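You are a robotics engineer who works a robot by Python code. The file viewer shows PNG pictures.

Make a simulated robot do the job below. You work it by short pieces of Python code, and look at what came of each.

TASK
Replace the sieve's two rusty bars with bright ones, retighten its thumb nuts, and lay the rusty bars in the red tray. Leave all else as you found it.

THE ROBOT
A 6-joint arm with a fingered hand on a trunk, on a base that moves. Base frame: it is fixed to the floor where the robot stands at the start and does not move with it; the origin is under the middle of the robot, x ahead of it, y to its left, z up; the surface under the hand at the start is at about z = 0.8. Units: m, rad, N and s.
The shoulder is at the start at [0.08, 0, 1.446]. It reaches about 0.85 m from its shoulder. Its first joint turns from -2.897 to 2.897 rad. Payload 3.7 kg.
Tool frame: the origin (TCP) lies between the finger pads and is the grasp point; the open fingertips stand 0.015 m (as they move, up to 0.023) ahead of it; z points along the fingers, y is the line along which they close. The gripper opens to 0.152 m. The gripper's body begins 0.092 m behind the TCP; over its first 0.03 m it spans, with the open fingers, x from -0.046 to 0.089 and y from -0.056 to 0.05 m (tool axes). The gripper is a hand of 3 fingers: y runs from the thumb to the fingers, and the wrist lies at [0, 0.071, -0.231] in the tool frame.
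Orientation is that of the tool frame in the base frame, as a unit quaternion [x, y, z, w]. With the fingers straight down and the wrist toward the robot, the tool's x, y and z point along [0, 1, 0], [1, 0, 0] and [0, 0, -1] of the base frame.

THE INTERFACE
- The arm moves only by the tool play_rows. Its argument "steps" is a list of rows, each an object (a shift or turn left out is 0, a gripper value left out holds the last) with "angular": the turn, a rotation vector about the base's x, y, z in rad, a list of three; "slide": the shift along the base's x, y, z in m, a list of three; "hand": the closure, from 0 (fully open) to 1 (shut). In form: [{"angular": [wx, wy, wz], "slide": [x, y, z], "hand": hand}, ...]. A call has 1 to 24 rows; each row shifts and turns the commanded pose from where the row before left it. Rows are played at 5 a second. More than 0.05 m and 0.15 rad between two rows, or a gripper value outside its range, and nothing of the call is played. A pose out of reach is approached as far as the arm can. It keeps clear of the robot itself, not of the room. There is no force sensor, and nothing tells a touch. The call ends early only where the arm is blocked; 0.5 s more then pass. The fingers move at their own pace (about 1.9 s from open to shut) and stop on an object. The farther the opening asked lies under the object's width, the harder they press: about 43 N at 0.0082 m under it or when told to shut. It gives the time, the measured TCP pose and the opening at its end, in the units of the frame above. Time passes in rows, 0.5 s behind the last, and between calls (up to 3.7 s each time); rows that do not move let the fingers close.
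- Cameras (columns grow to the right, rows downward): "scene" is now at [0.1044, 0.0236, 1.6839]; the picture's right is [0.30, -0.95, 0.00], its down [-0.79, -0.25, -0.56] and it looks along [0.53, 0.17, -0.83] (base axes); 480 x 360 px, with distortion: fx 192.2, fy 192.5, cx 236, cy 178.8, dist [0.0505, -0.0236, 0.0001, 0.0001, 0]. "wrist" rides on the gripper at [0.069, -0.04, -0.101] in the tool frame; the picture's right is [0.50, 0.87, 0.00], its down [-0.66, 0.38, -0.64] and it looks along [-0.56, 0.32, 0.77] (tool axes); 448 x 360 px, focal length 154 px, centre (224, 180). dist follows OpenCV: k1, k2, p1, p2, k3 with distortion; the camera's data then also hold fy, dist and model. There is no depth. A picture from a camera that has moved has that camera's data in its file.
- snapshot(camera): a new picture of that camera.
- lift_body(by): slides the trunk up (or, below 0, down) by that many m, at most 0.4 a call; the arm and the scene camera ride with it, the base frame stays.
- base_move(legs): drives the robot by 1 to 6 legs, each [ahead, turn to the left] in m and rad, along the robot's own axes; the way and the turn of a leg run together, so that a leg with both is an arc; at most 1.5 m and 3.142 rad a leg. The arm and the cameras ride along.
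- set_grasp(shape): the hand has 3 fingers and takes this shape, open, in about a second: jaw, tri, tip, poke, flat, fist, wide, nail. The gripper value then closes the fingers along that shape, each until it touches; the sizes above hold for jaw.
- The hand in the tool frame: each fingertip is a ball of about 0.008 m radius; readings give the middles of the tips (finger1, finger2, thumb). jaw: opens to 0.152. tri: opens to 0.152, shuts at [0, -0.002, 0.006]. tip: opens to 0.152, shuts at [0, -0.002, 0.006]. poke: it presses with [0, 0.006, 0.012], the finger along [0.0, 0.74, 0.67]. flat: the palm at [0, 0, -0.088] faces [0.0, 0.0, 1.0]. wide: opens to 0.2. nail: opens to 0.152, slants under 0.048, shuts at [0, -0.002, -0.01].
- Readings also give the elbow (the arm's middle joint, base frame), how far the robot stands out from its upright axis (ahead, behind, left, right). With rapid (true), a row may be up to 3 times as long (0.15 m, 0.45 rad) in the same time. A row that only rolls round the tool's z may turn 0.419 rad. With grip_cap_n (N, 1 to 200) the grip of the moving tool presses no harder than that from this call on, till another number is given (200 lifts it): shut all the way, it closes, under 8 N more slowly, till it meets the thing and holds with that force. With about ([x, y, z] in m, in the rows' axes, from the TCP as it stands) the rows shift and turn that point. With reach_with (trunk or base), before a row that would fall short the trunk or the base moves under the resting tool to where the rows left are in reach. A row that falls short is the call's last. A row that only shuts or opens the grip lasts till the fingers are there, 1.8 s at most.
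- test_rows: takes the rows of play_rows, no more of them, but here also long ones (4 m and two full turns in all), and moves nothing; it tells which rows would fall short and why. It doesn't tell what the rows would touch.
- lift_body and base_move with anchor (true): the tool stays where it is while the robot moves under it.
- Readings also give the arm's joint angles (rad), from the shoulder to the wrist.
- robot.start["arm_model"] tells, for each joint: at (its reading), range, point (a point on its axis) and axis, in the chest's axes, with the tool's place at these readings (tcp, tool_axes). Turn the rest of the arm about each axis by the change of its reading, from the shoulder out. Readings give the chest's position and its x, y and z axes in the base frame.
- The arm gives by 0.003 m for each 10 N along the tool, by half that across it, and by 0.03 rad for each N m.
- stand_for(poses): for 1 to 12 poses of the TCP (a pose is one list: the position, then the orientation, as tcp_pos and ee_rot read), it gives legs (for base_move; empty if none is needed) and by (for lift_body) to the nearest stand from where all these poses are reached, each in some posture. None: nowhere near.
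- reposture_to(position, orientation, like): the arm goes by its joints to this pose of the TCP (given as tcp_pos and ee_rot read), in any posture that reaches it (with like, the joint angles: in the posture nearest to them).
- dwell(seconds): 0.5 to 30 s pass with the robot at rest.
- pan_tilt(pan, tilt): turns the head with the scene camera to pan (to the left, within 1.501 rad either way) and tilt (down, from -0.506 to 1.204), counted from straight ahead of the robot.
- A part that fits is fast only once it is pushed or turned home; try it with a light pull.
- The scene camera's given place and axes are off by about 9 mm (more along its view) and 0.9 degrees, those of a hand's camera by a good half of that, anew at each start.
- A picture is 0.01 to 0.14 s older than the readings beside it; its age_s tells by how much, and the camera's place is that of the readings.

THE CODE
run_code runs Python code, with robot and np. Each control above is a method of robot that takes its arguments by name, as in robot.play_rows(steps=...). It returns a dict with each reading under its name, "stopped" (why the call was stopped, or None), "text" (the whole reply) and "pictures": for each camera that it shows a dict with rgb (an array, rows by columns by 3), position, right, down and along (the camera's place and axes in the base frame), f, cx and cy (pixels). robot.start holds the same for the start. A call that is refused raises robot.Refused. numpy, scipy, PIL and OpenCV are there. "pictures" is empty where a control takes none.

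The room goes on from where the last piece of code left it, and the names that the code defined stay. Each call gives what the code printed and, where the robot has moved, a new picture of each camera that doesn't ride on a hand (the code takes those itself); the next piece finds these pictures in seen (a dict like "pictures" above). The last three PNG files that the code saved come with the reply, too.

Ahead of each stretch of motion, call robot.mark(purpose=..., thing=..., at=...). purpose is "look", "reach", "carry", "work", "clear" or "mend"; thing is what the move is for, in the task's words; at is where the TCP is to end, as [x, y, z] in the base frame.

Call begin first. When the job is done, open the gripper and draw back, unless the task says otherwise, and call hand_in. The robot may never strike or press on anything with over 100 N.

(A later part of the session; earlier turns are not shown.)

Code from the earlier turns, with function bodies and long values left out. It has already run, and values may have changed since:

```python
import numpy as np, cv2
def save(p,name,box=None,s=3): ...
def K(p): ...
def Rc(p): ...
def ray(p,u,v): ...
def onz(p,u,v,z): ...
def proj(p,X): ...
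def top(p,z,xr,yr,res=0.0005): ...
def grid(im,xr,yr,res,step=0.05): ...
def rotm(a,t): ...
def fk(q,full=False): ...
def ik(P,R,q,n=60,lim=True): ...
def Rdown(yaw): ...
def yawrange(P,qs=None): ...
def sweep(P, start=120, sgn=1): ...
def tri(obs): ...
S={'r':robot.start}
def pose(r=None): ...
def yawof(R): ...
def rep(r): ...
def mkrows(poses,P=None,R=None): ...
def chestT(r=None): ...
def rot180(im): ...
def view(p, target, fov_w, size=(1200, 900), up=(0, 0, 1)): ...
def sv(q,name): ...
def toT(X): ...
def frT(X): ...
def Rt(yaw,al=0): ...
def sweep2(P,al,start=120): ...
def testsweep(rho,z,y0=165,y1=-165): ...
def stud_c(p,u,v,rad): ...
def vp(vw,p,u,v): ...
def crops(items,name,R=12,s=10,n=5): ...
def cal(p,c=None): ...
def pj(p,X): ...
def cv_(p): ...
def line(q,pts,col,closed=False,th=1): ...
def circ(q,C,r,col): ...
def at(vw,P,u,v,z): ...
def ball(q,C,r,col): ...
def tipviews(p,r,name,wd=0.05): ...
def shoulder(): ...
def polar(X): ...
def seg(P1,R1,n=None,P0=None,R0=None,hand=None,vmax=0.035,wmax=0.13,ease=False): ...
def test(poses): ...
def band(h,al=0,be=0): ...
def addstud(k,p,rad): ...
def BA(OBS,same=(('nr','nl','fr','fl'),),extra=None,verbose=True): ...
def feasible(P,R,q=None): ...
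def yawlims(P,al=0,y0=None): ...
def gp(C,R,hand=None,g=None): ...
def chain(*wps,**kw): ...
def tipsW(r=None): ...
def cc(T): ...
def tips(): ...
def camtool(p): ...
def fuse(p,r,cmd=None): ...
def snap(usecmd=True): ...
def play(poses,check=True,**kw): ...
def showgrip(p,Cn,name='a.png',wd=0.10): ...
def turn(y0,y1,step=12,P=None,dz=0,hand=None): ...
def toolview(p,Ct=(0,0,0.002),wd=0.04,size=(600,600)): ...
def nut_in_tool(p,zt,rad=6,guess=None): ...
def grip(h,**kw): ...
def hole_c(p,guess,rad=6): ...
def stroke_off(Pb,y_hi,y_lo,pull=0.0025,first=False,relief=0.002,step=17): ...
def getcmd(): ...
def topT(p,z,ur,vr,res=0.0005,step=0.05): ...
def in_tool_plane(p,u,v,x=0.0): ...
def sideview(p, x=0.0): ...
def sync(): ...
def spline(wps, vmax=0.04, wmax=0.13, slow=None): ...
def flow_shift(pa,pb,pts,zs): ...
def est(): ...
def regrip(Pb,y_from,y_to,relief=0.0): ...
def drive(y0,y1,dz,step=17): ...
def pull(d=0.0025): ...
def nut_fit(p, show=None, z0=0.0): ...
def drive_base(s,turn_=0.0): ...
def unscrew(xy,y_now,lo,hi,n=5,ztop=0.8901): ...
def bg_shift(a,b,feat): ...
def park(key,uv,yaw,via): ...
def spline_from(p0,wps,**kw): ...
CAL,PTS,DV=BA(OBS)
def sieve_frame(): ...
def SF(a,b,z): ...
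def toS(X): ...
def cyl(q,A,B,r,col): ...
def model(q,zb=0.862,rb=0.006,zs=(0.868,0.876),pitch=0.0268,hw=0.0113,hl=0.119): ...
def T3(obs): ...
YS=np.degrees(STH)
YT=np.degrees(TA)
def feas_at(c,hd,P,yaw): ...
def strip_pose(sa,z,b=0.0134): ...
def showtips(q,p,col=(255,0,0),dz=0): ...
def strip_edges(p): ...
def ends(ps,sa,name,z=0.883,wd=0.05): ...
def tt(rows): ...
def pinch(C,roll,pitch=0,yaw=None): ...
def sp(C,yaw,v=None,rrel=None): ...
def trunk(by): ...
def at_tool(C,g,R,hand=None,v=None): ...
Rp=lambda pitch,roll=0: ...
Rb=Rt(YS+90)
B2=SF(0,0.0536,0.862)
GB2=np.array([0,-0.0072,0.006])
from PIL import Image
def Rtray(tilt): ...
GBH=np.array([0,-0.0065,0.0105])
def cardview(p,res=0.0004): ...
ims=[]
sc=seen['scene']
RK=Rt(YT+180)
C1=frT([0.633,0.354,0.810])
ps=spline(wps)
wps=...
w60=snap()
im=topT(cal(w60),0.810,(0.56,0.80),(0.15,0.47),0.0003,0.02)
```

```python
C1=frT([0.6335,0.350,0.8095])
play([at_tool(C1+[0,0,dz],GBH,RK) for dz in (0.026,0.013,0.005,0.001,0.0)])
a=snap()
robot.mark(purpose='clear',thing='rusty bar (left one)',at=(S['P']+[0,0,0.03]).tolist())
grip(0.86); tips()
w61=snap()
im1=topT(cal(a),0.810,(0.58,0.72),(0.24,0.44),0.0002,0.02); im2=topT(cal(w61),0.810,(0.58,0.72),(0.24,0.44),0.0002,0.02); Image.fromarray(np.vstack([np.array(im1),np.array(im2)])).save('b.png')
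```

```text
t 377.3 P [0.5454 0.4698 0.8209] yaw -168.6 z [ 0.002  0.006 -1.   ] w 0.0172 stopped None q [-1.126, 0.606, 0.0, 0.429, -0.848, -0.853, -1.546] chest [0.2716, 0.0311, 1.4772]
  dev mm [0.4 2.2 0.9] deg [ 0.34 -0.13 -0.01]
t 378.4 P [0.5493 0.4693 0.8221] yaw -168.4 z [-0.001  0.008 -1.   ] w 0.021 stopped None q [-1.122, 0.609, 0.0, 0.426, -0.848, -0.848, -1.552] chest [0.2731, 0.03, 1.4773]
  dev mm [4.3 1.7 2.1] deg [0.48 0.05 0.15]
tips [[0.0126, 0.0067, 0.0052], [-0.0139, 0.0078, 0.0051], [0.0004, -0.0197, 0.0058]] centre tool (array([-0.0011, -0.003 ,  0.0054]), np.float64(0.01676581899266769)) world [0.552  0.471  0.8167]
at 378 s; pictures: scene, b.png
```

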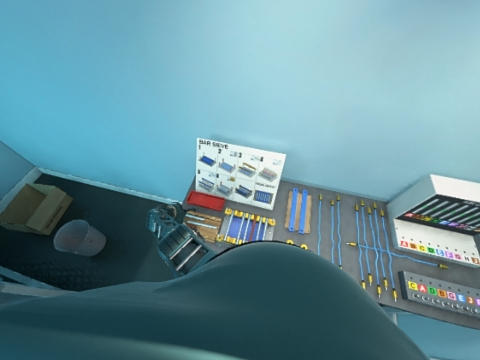

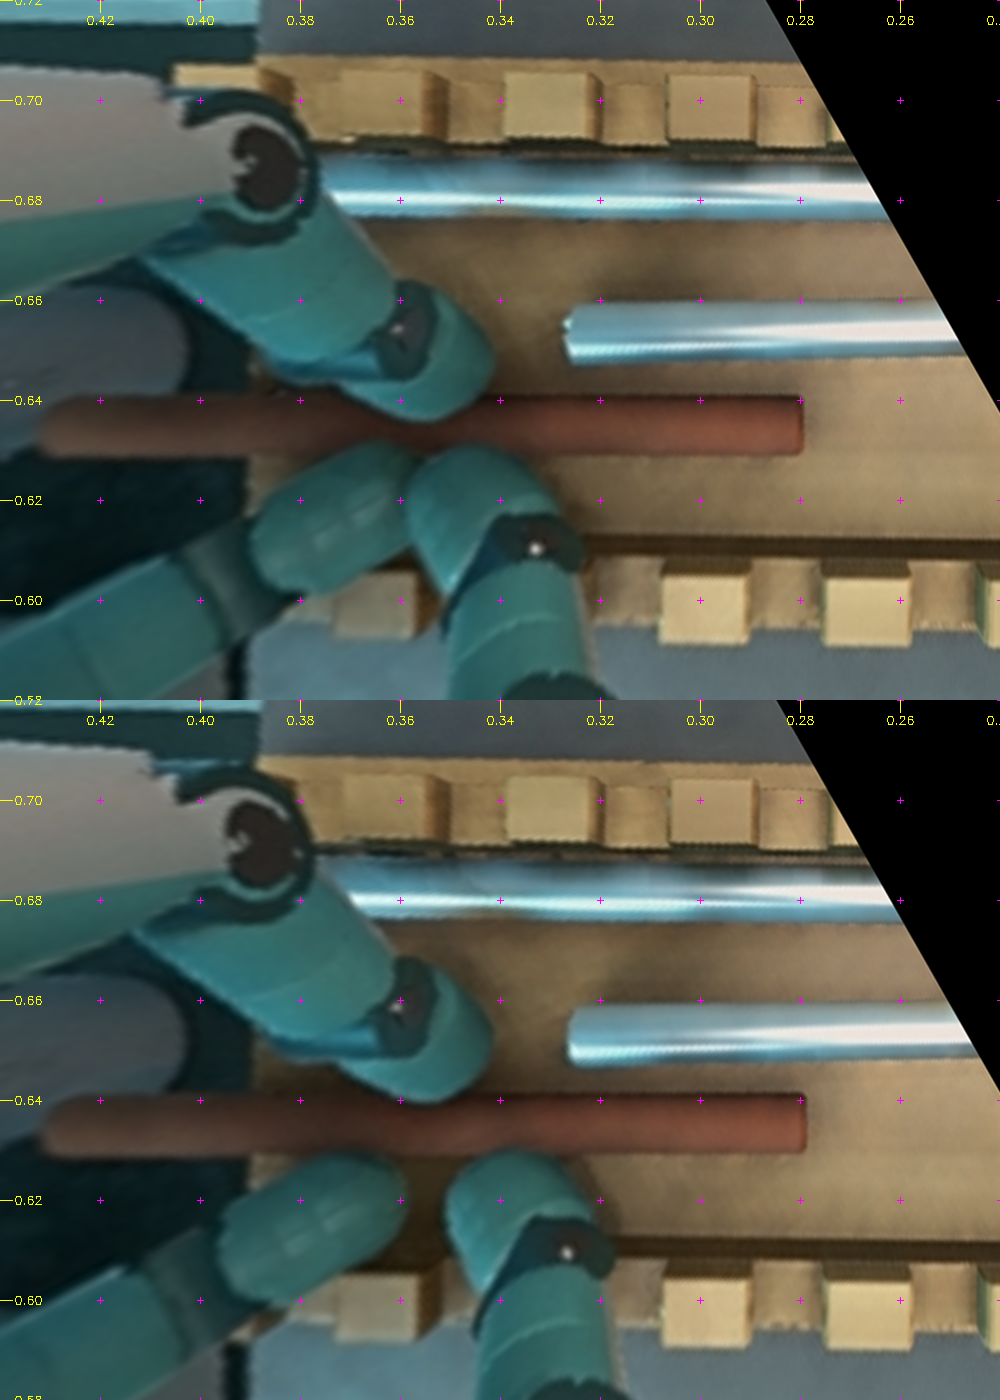

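```python
RA=Rt(YT+180+1.2); CA=frT([0.6547,0.251,0.810])
GO=np.array([0,-0.0058,0.006])   # middle between the tips at hand 0.85
robot.mark(purpose='reach',thing='bright bar (first)',at=at_tool(CA+[0,0,0.002],GO,RA)[0].tolist())
wps=[(S['P']+[0,0,0.020],RK,None,0.012),
     at_tool(frT([0.645,0.305,0.845]),GO,RA,0.85,0.03),
     at_tool(CA+[0,0,0.026],GO,RA,0.85,0.02)]
play(spline(wps)); tips()
w62=snap()
im=np.array(topT(cal(w62),0.810,(0.58,0.72),(0.15,0.39),0.0002,0.02)); Image.fromarray(im).save('b.png'); save(w62,'a.png')
```

```text
t 380.4 P [0.5858 0.3736 0.8421] yaw -167.5 z [-0.003 -0.    -1.   ] w 0.0233 stopped None q [-0.937, 0.211, 0.0, 1.196, -0.616, -1.007, -2.046] chest [0.2722, 0.0305, 1.4778]
  dev mm [-0.3 -1.2  0.1] deg [-0.02  0.16 -0.16]
tips [[0.0166, 0.0097, 0.0048], [-0.0179, 0.0102, 0.0062], [0.0004, -0.0197, 0.0058]] centre tool (array([-0.0008,  0.0001,  0.0056]), np.float64(0.019856173303216946)) world [0.5855 0.3743 0.8365]
at 380 s; pictures: scene, b.png, a.png
```

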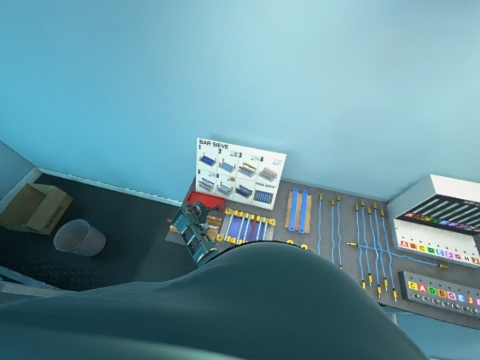

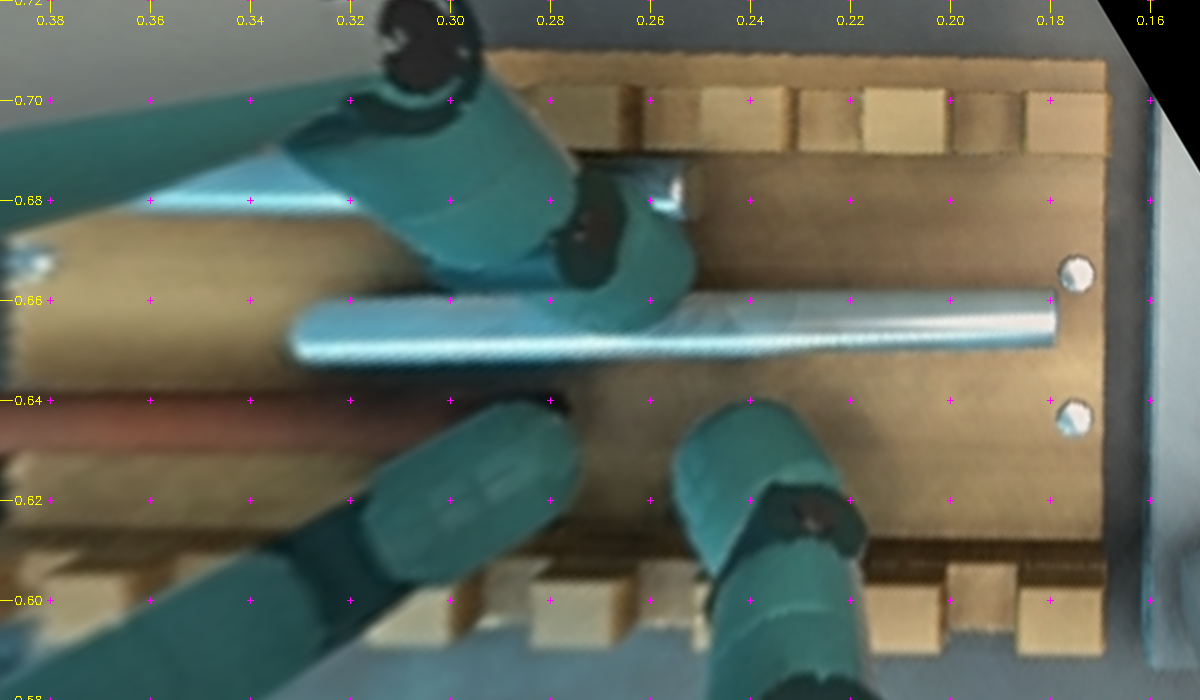

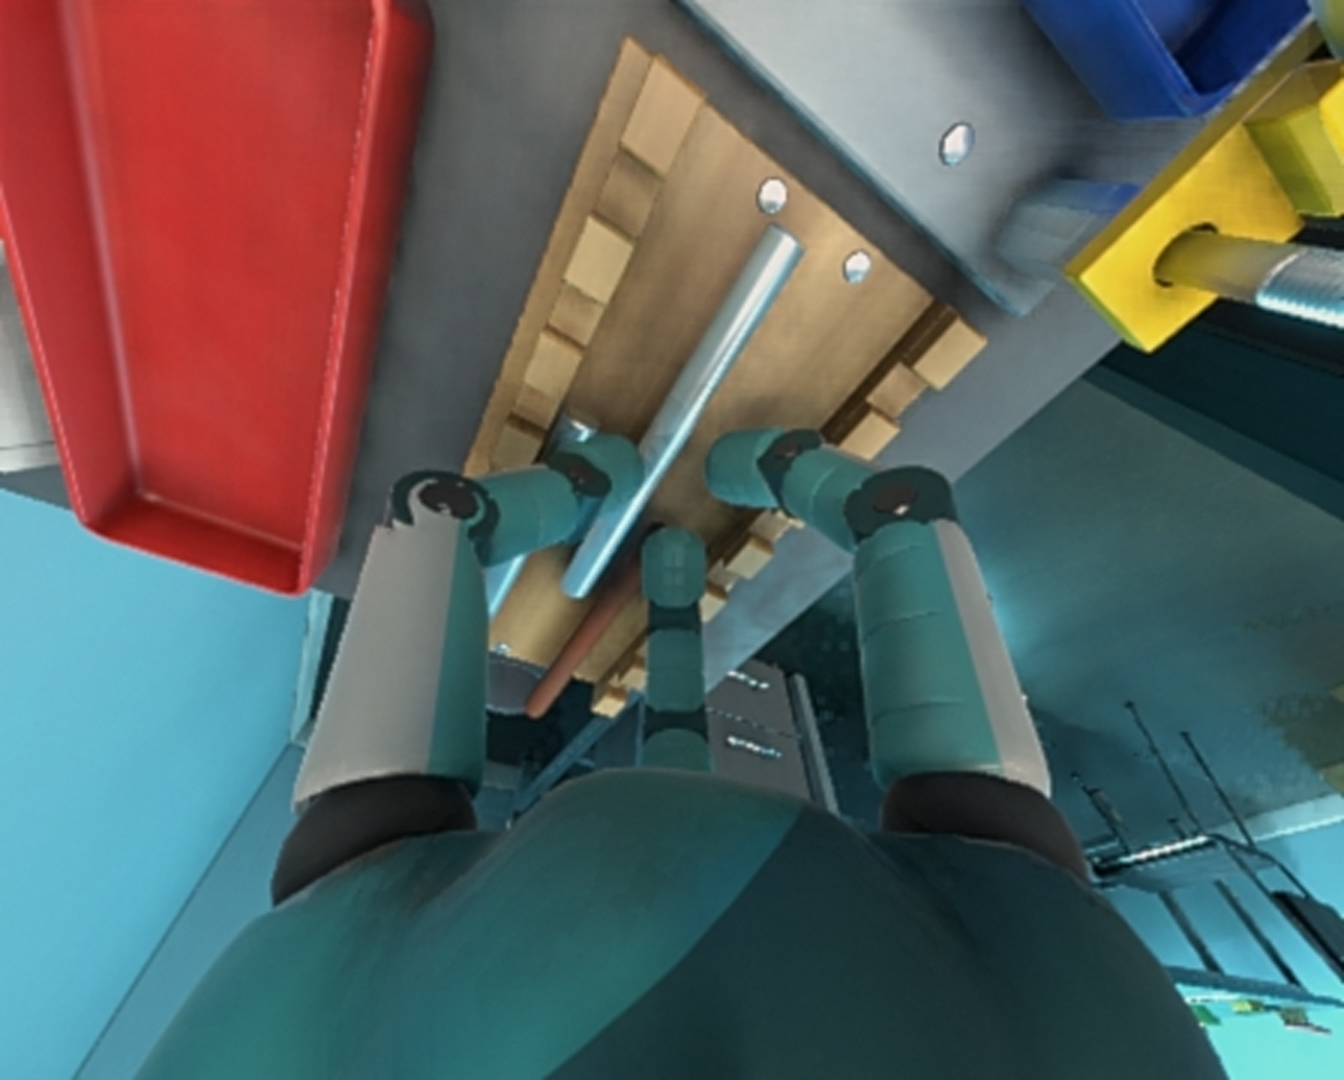

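```python
GO=np.array([0,-0.0054,0.006]); CA=frT([0.6547,0.2515,0.810])
play([at_tool(CA+[0,0,dz],GO,RA) for dz in (0.015,0.007,0.003,0.0018)])
tips()
grip(1.0,grip_cap_n=15); tips()
a=snap()
robot.mark(purpose='carry',thing='bright bar (first)',at=at_tool(B2,GB2,Rb)[0].tolist())
play([(S['P']+[0,0,dz],RA,None) for dz in (0.004,0.010,0.020)]); tips()
w63=snap()
def barfit(p,G=GBH,name=None,size=(1200,900)):
    P,R=p['tool']; q=view(cal(p),P+R@np.array([0,-0.007,0.01]),0.24,size)
    for sx in (-0.074,0,0.074):
        C=P+R@(G+[sx,0,0])
        pts=[C+R@np.array([0,0.006*np.cos(t),0.006*np.sin(t)]) for t in np.linspace(0,2*np.pi,40)]
        cv2.polylines(q['rgb'],[pj(q,np.array(pts)).astype(np.int32)],True,(255,0,255),1)
    if name: sv(q,name)
    return q
barfit(w63,np.array([0,-0.0075,0.008]),'a.png')
```

```text
t 381.6 P [0.5859 0.3757 0.8207] yaw -167.3 z [ 0.002  0.003 -1.   ] w 0.0242 stopped None q [-0.939, 0.241, 0.0, 1.066, -0.663, -0.925, -1.967] chest [0.2703, 0.0302, 1.4777]
  dev mm [-0.5  0.3  2.9] deg [ 0.18 -0.14  0.  ]
tips [[0.0166, 0.0097, 0.0048], [-0.0167, 0.0084, 0.006], [0.0004, -0.0197, 0.0058]] centre tool (array([ 0.0003, -0.0005,  0.0055]), np.float64(0.019206074821390577)) world [0.5865 0.3755 0.8152]
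t 382.4 P [0.5862 0.3767 0.8226] yaw -167.3 z [ 0.004  0.005 -1.   ] w 0.014 stopped None q [-0.941, 0.241, 0.0, 1.07, -0.663, -0.925, -1.965] chest [0.2699, 0.0301, 1.4776]
  dev mm [-0.2  1.3  4.8] deg [ 0.27 -0.21  0.  ]
tips [[0.0133, 0.0072, 0.0058], [-0.0135, 0.0069, 0.0076], [-0.0002, -0.0179, 0.0073]] centre tool (array([-0.    , -0.0018,  0.0069]), np.float64(0.016074485418799436)) world [0.588  0.3771 0.8157]
t 383.5 P [0.5853 0.3752 0.8398] yaw -167.5 z [ 0.001  0.002 -1.   ] w 0.0074 stopped None q [-0.941, 0.213, 0.0, 1.182, -0.625, -0.997, -2.03] chest [0.2708, 0.0306, 1.476]
  dev mm [-1.1 -0.2  2. ] deg [ 0.09 -0.07 -0.16]
tips [[0.0058, 0.0043, 0.0057], [-0.0059, 0.0044, 0.0062], [0.0001, -0.0111, 0.0042]] centre tool (array([-0.0001, -0.0023,  0.0054]), np.float64(0.008833743364381487)) world [0.5875 0.3758 0.8344]
at 384 s; pictures: scene, a.png
```

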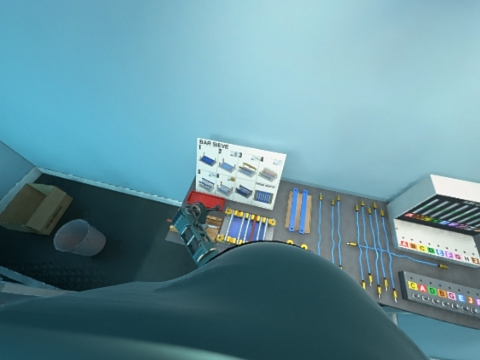

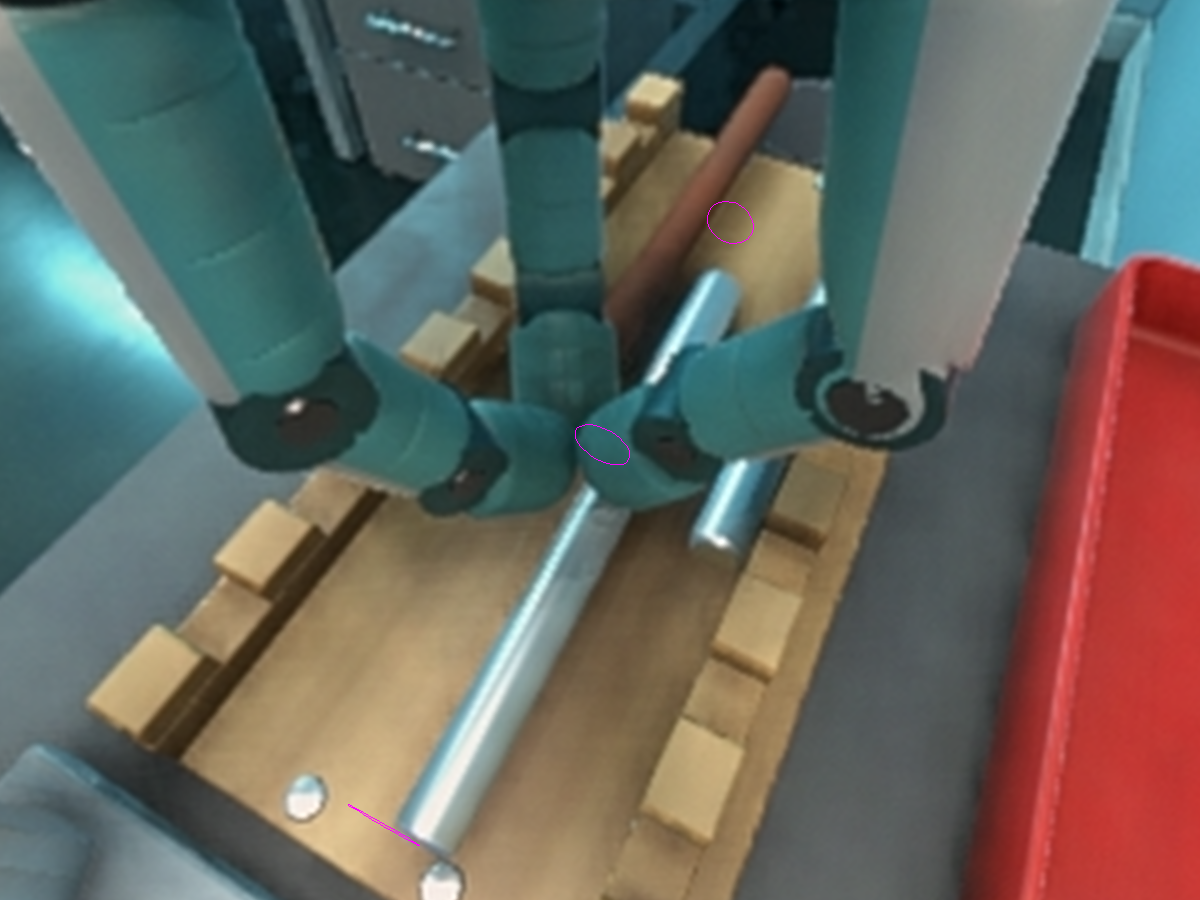

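```python
ims=[np.array(topT(cal(x),0.810,(0.60,0.71),(0.16,0.44),0.0002,0.02)) for x in (a,w63)]
Image.fromarray(np.vstack(ims)).save('b.png')
q=barfit(a,np.array([0,-0.0055,0.012])); showtips(q,a); sv(q,'a.png')
```

```text
at 384 s; pictures: b.png, a.png
```

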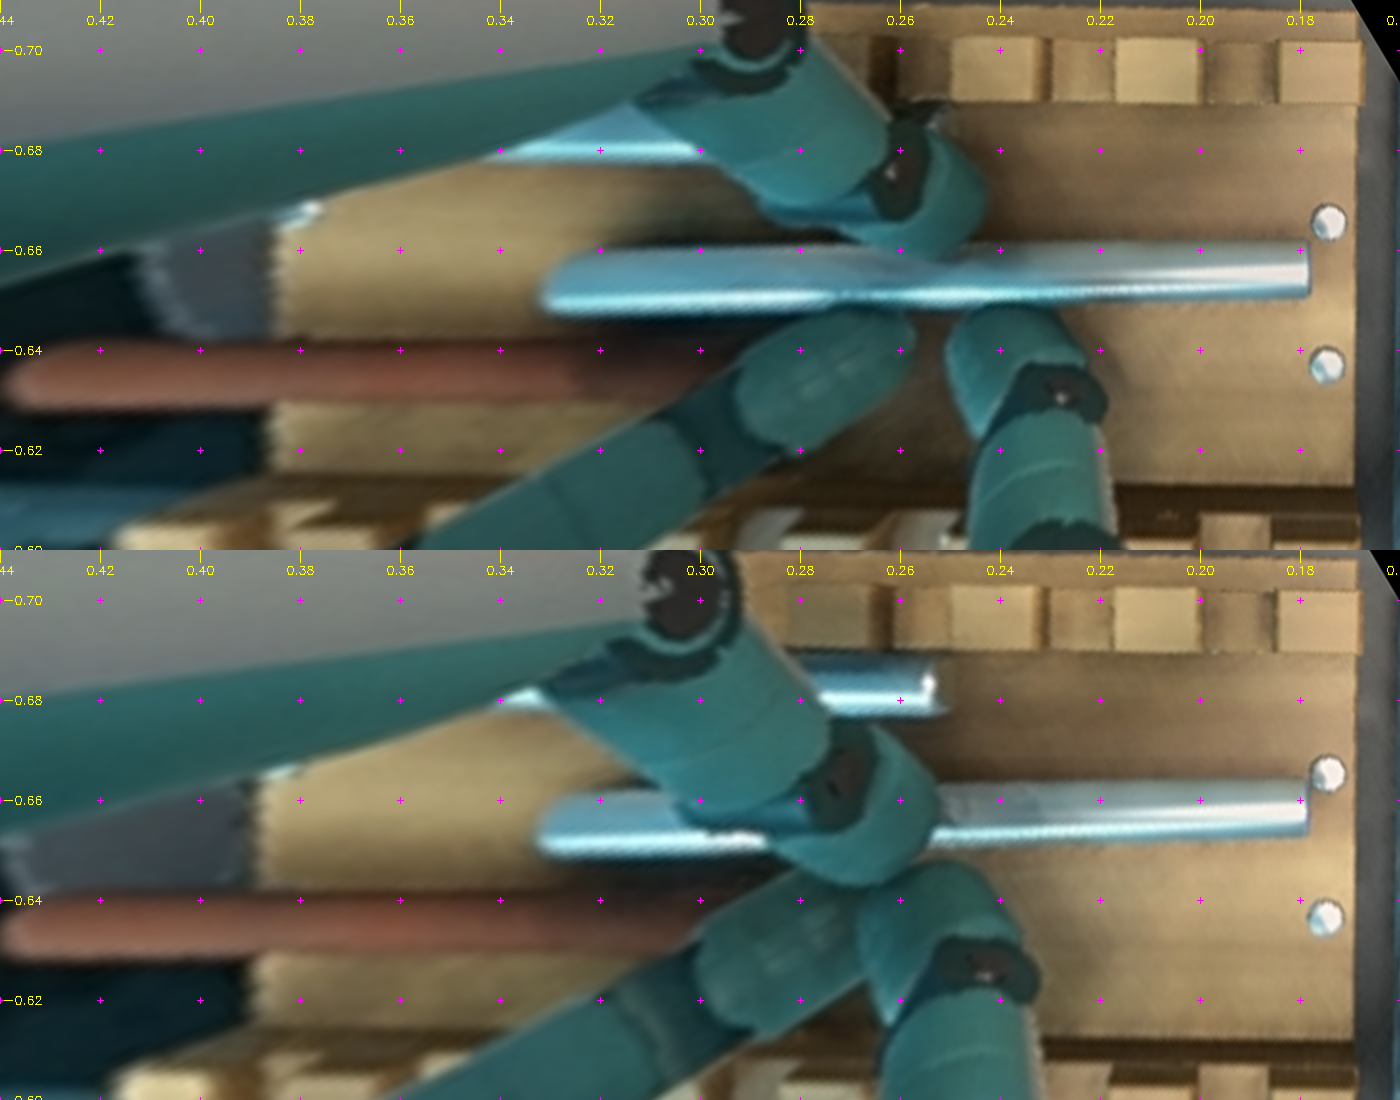

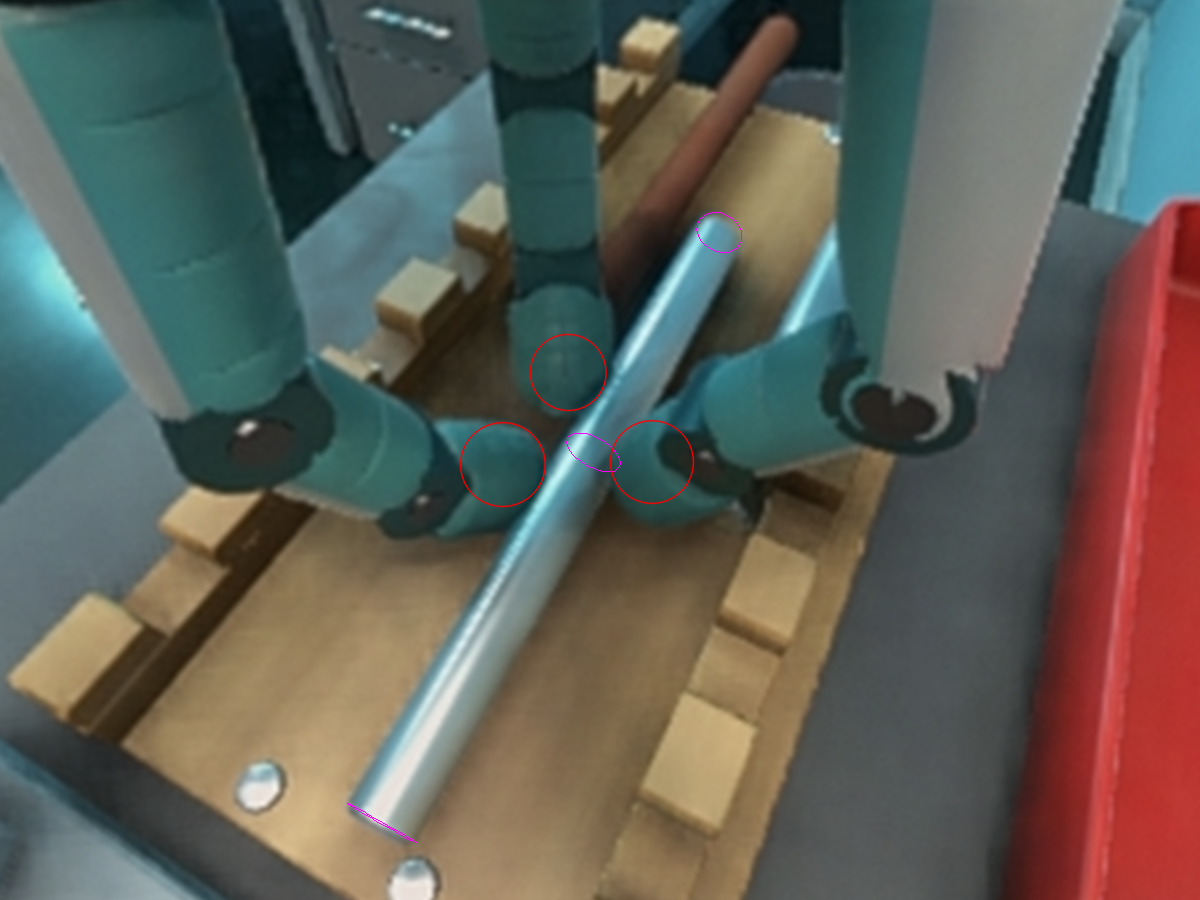

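```python
RA=Rt(YT+180+1.6); CA=frT([0.6566,0.2455,0.810])
robot.mark(purpose='mend',thing='bright bar (first)',at=at_tool(CA+[0,0,0.004],GO,RA)[0].tolist())
play([at_tool(CA+[0,0,0.021],GO,RA,0.85)]+[at_tool(CA+[0,0,dz],GO,RA) for dz in (0.019,0.012,0.007,0.0045,0.0036)])
tips()
a=snap(); q=barfit(a,np.array([-0.0075,-0.0054,0.0105])); showtips(q,a); sv(q,'a.png')
```

```text
t 385.0 P [0.5893 0.371  0.8217] yaw -167.1 z [ 0.002  0.003 -1.   ] w 0.0224 stopped None q [-0.923, 0.225, 0.0, 1.094, -0.648, -0.92, -2.0] chest [0.2708, 0.0306, 1.476]
  dev mm [-0.2  1.2  2.1] deg [ 0.18 -0.14 -0.15]
tips [[0.0174, 0.0099, 0.0059], [-0.0175, 0.0102, 0.0055], [0.0004, -0.0189, 0.0062]] centre tool (array([-0.0001,  0.0008,  0.0059]), np.float64(0.019736867215352262)) world [0.5885 0.371  0.8158]
at 385 s; pictures: scene, a.png
```

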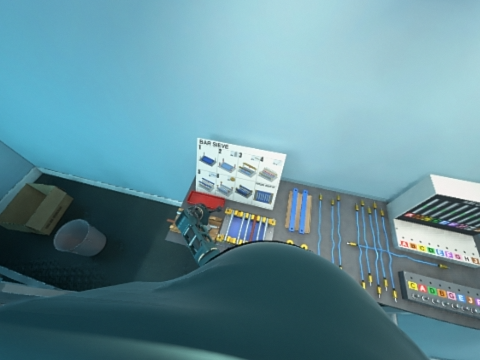

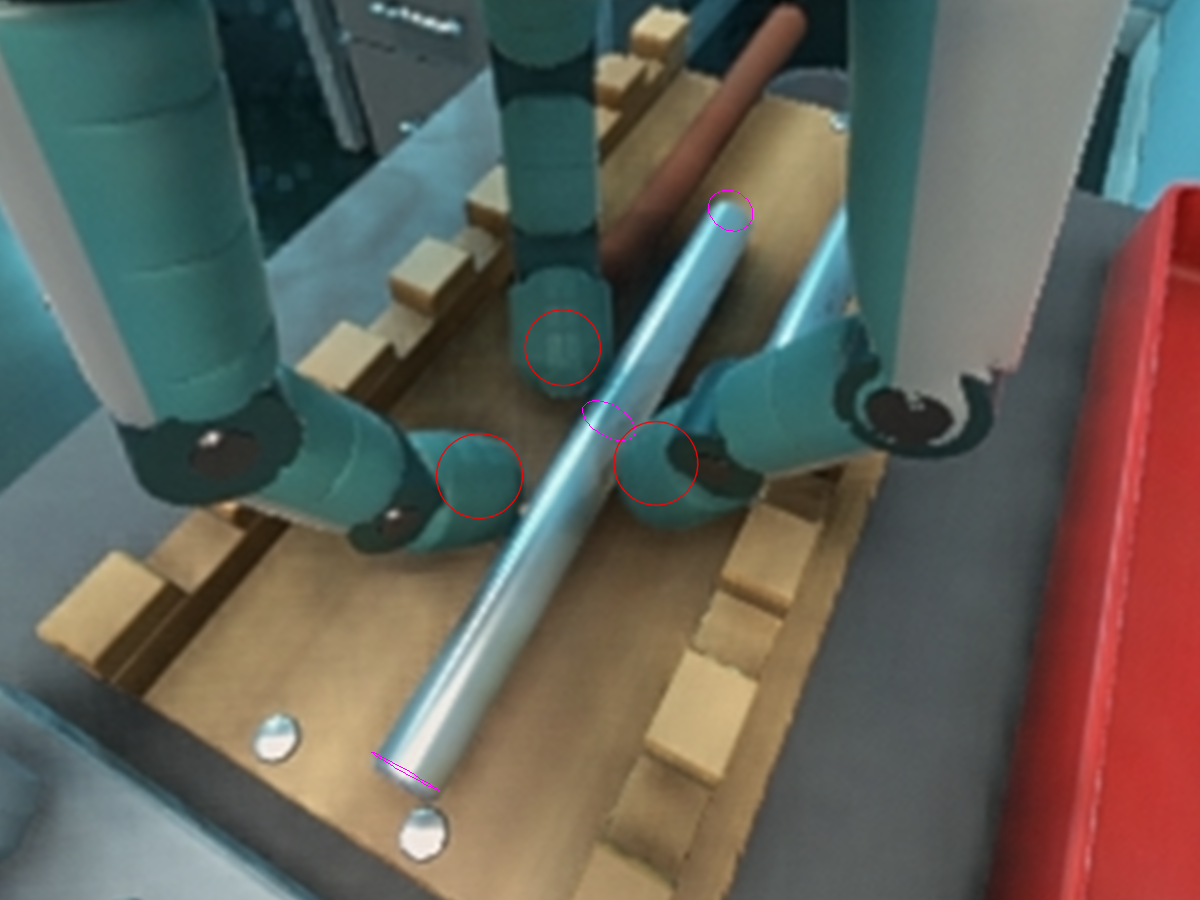

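```python
grip(1.0,grip_cap_n=22); tips()
b=snap(); q=barfit(b,np.array([-0.0075,-0.0054,0.0115])); showtips(q,b); sv(q,'a.png')
```

```text
t 385.9 P [0.5888 0.3709 0.8221] yaw -167.0 z [ 0.002  0.003 -1.   ] w 0.011 stopped None q [-0.923, 0.223, 0.0, 1.096, -0.648, -0.92, -2.0] chest [0.2703, 0.0304, 1.476]
  dev mm [-0.7  1.1  2.5] deg [ 0.18 -0.14 -0.07]
tips [[0.0108, 0.0055, 0.0068], [-0.0097, 0.0064, 0.0069], [-0.0001, -0.0181, 0.0071]] centre tool (array([ 0.0001, -0.0039,  0.0069]), np.float64(0.014218021533013214)) world [0.5926 0.3717 0.8152]
at 386 s; pictures: scene, a.png
```

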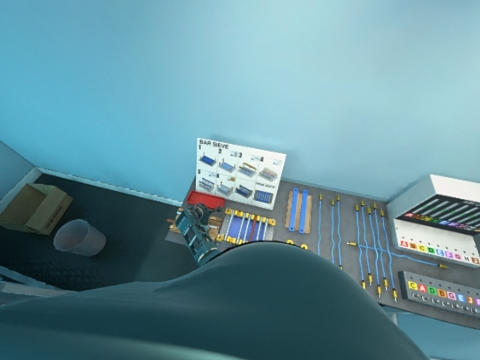

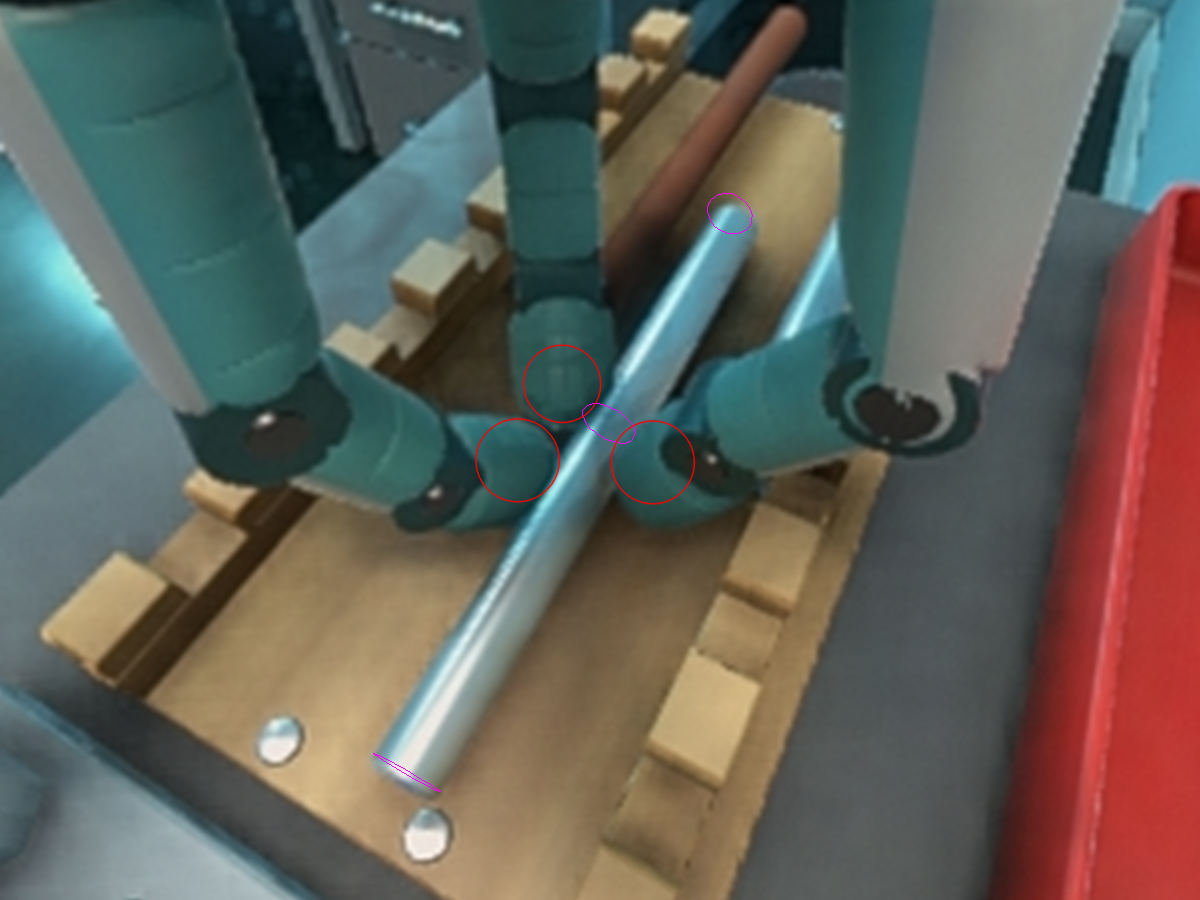

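```python
robot.mark(purpose='carry',thing='bright bar (first)',at=at_tool(B2,GB2,Rb)[0].tolist())
P0=S['P'].copy()
play([(P0+[0,0,dz],RA,None) for dz in (0.0005,0.001,0.0017,0.0026,0.004,0.006)]); tips()
c=snap(); q=barfit(c,np.array([-0.0075,-0.0054,0.0115])); showtips(q,c); sv(q,'a.png')
```

```text
t 387.6 P [0.5882 0.3699 0.8262] yaw -167.0 z [ 0.003  0.    -1.   ] w 0.0096 stopped None q [-0.925, 0.218, 0.0, 1.121, -0.639, -0.937, -2.016] chest [0.271, 0.0309, 1.476]
  dev mm [-1.3  0.1  0.6] deg [ 0.02 -0.16 -0.07]
tips [[0.0048, 0.0019, 0.0058], [-0.0044, 0.0031, 0.005], [-0.0003, -0.0167, 0.0053]] centre tool (array([-0.001 , -0.0065,  0.0054]), np.float64(0.01020693503395891)) world [0.5943 0.3723 0.8208]
at 388 s; pictures: scene, a.png
```

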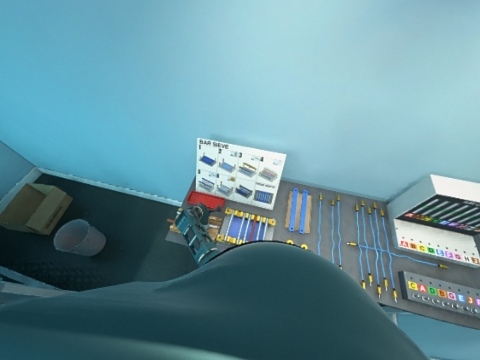

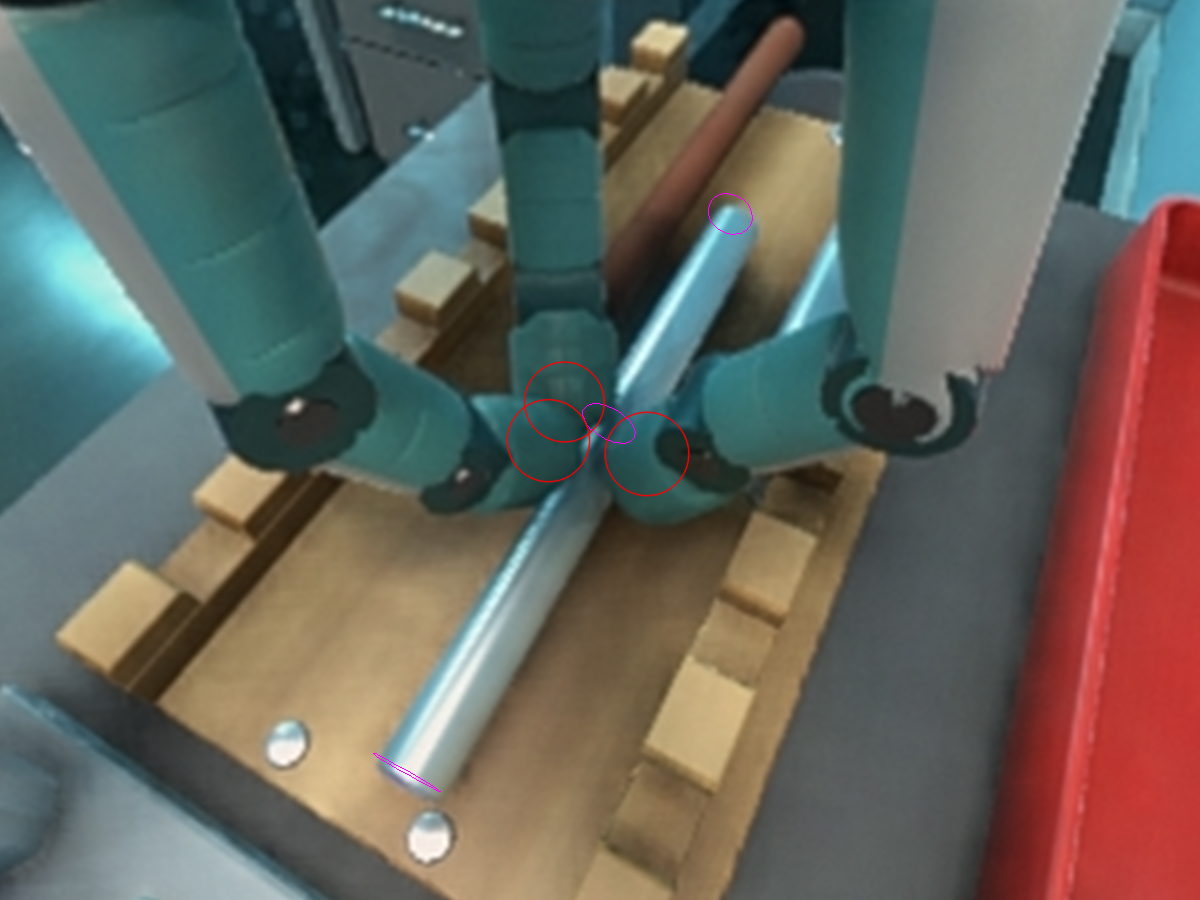

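```python
play([(P0+[0,0,dz],RA,None) for dz in (0.009,0.013,0.018,0.023,0.028)]); tips()
d=snap(); q=barfit(d,np.array([-0.0075,-0.0068,0.0135])); showtips(q,d); sv(q,'a.png')
Image.fromarray(np.hstack([c['rgb'][50:230,160:300],d['rgb'][50:230,160:300]])).resize((1680,1080),Image.BICUBIC).save('b.png')
```

```text
t 389.0 P [0.5906 0.3699 0.848 ] yaw -167.0 z [ 0.003  0.    -1.   ] w 0.0096 stopped None q [-0.922, 0.194, 0.0, 1.241, -0.602, -1.014, -2.084] chest [0.2711, 0.0309, 1.476]
  dev mm [1.1 0.1 0.4] deg [ 0.02 -0.16 -0.07]
tips [[0.0048, 0.0019, 0.0058], [-0.0044, 0.0031, 0.005], [-0.0003, -0.0167, 0.0053]] centre tool (array([-0.001 , -0.0065,  0.0054]), np.float64(0.01020693503395891)) world [0.5967 0.3723 0.8426]
at 389 s; pictures: scene, a.png, b.png
```

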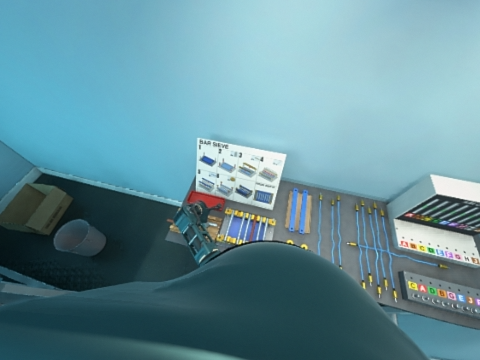

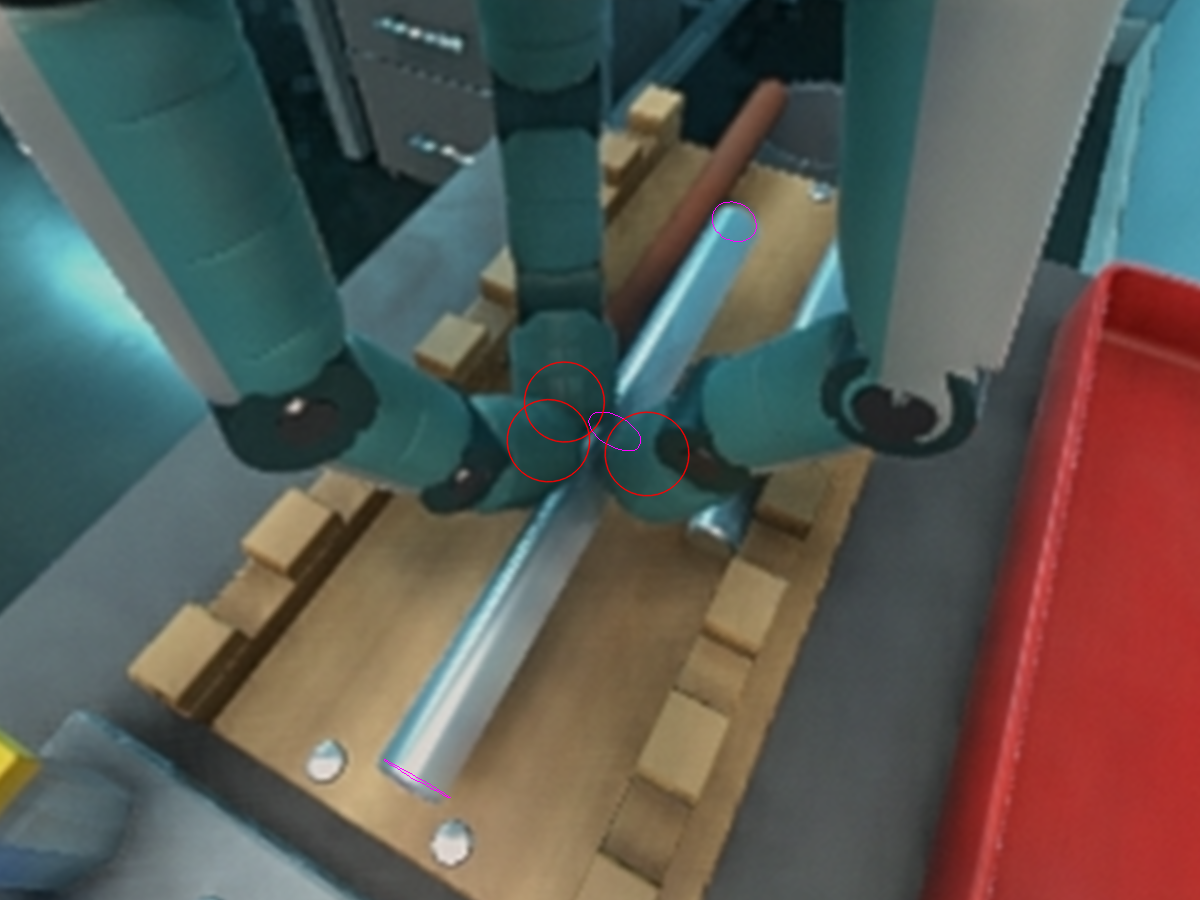

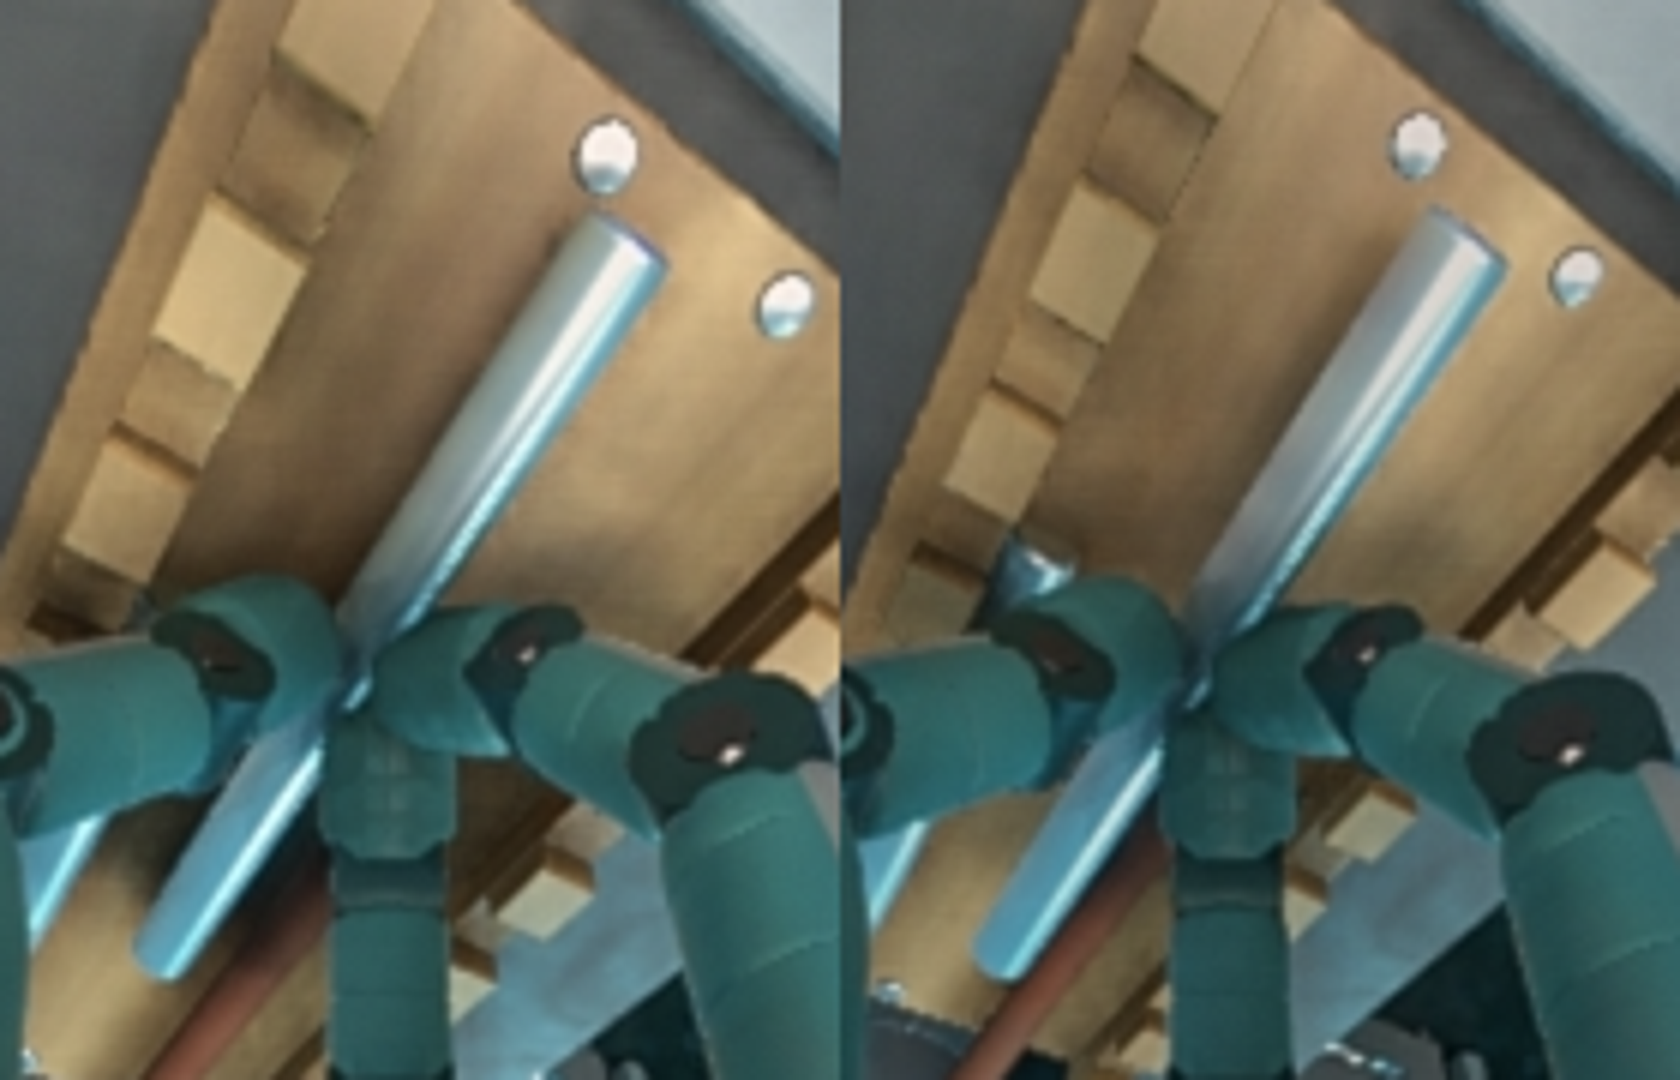

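```python
def toolplane(p,z,xr=(-0.095,0.085),yr=(-0.035,0.02),res=0.00012):
    P,R=p['tool']; c=cal(p)
    xs=np.arange(xr[0],xr[1],res); ys=np.arange(yr[0],yr[1],res); X,Y=np.meshgrid(xs,ys)
    W=P+np.stack([X.ravel(),Y.ravel(),np.full(X.size,z)],1)@R.T
    uv=pj(c,W).astype(np.float32)
    im=cv2.remap(np.ascontiguousarray(p['rgb']),uv[:,0].reshape(X.shape),uv[:,1].reshape(X.shape),cv2.INTER_CUBIC)
    for x in np.arange(-0.09,0.085,0.01):
        for y in np.arange(-0.03,0.02,0.01):
            cv2.drawMarker(im,(int((x-xr[0])/res),int((y-yr[0])/res)),(255,0,255) if abs(x)>1e-6 and abs(y)>1e-6 else (255,255,0),cv2.MARKER_CROSS,9,1)
    return im
Image.fromarray(np.vstack([toolplane(d,0.0138),toolplane(w60,0.0105)])).save('a.png')
GA=np.array([-0.0068,-0.0063,0.0138])
def to_slot(B,G,via_v=0.22):
    return [at_tool(frT([0.657,0.243,0.868]),G,Rt(YT+178),None,0.02),
     at_tool(frT([0.658,0.215,0.914]),G,Rt(165),None,0.025),
     at_tool(frT([0.666,0.11,0.906]),G,Rt(116),None,0.025),
     at_tool(B+[0,0,0.032],G,Rt(YS+92),None,0.015),
     at_tool(B+[0,0,0.018],G,Rb,None,0.01)]
ps=spline(to_slot(B2,GA)); print(len(ps))
def studclear(ps,G,keys=('nl','fl','nr','fr')):
    for P_,R_,_ in ps:
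        E=np.array([P_+R_@(G+[s,0,0]) for s in np.linspace(-0.074,0.074,30)])
        dd=min(np.min(np.linalg.norm(E-np.r_[PTS[k][:2],0]-np.c_[np.zeros((30,2)),np.minimum(E[:,2],0.8904)],axis=1)) for k in keys)
        print(toT(E[15]).round(3),round(yawof(R_)),round(dd,3))
studclear(ps,GA)
test(ps+[at_tool(B2,GA,Rb)])
```

```text
15
[0.657 0.245 0.854] -169 0.061
[0.657 0.239 0.872] -172 0.055
[0.657 0.232 0.89 ] -179 0.045
[0.657 0.223 0.906] 173 0.038
[0.657 0.214 0.914] 166 0.034
[0.657 0.202 0.914] 158 0.029
[0.658 0.187 0.913] 151 0.028
[0.659 0.17  0.912] 144 0.029
[0.66  0.153 0.911] 136 0.034
[0.661 0.136 0.91 ] 129 0.033
[0.663 0.12  0.908] 122 0.018
[0.664 0.106 0.905] 114 0.025
[0.665 0.093 0.899] 107 0.044
[0.665 0.09  0.89 ] 102 0.053
[0.665 0.09  0.88 ] 101 0.054
every row is in reach
fingertips at the last pose, as now bent (base frame): [[0.623, 0.227, 0.871], [0.633, 0.229, 0.871], [0.631, 0.209, 0.87]]
at 389 s; pictures: scene, a.png
```

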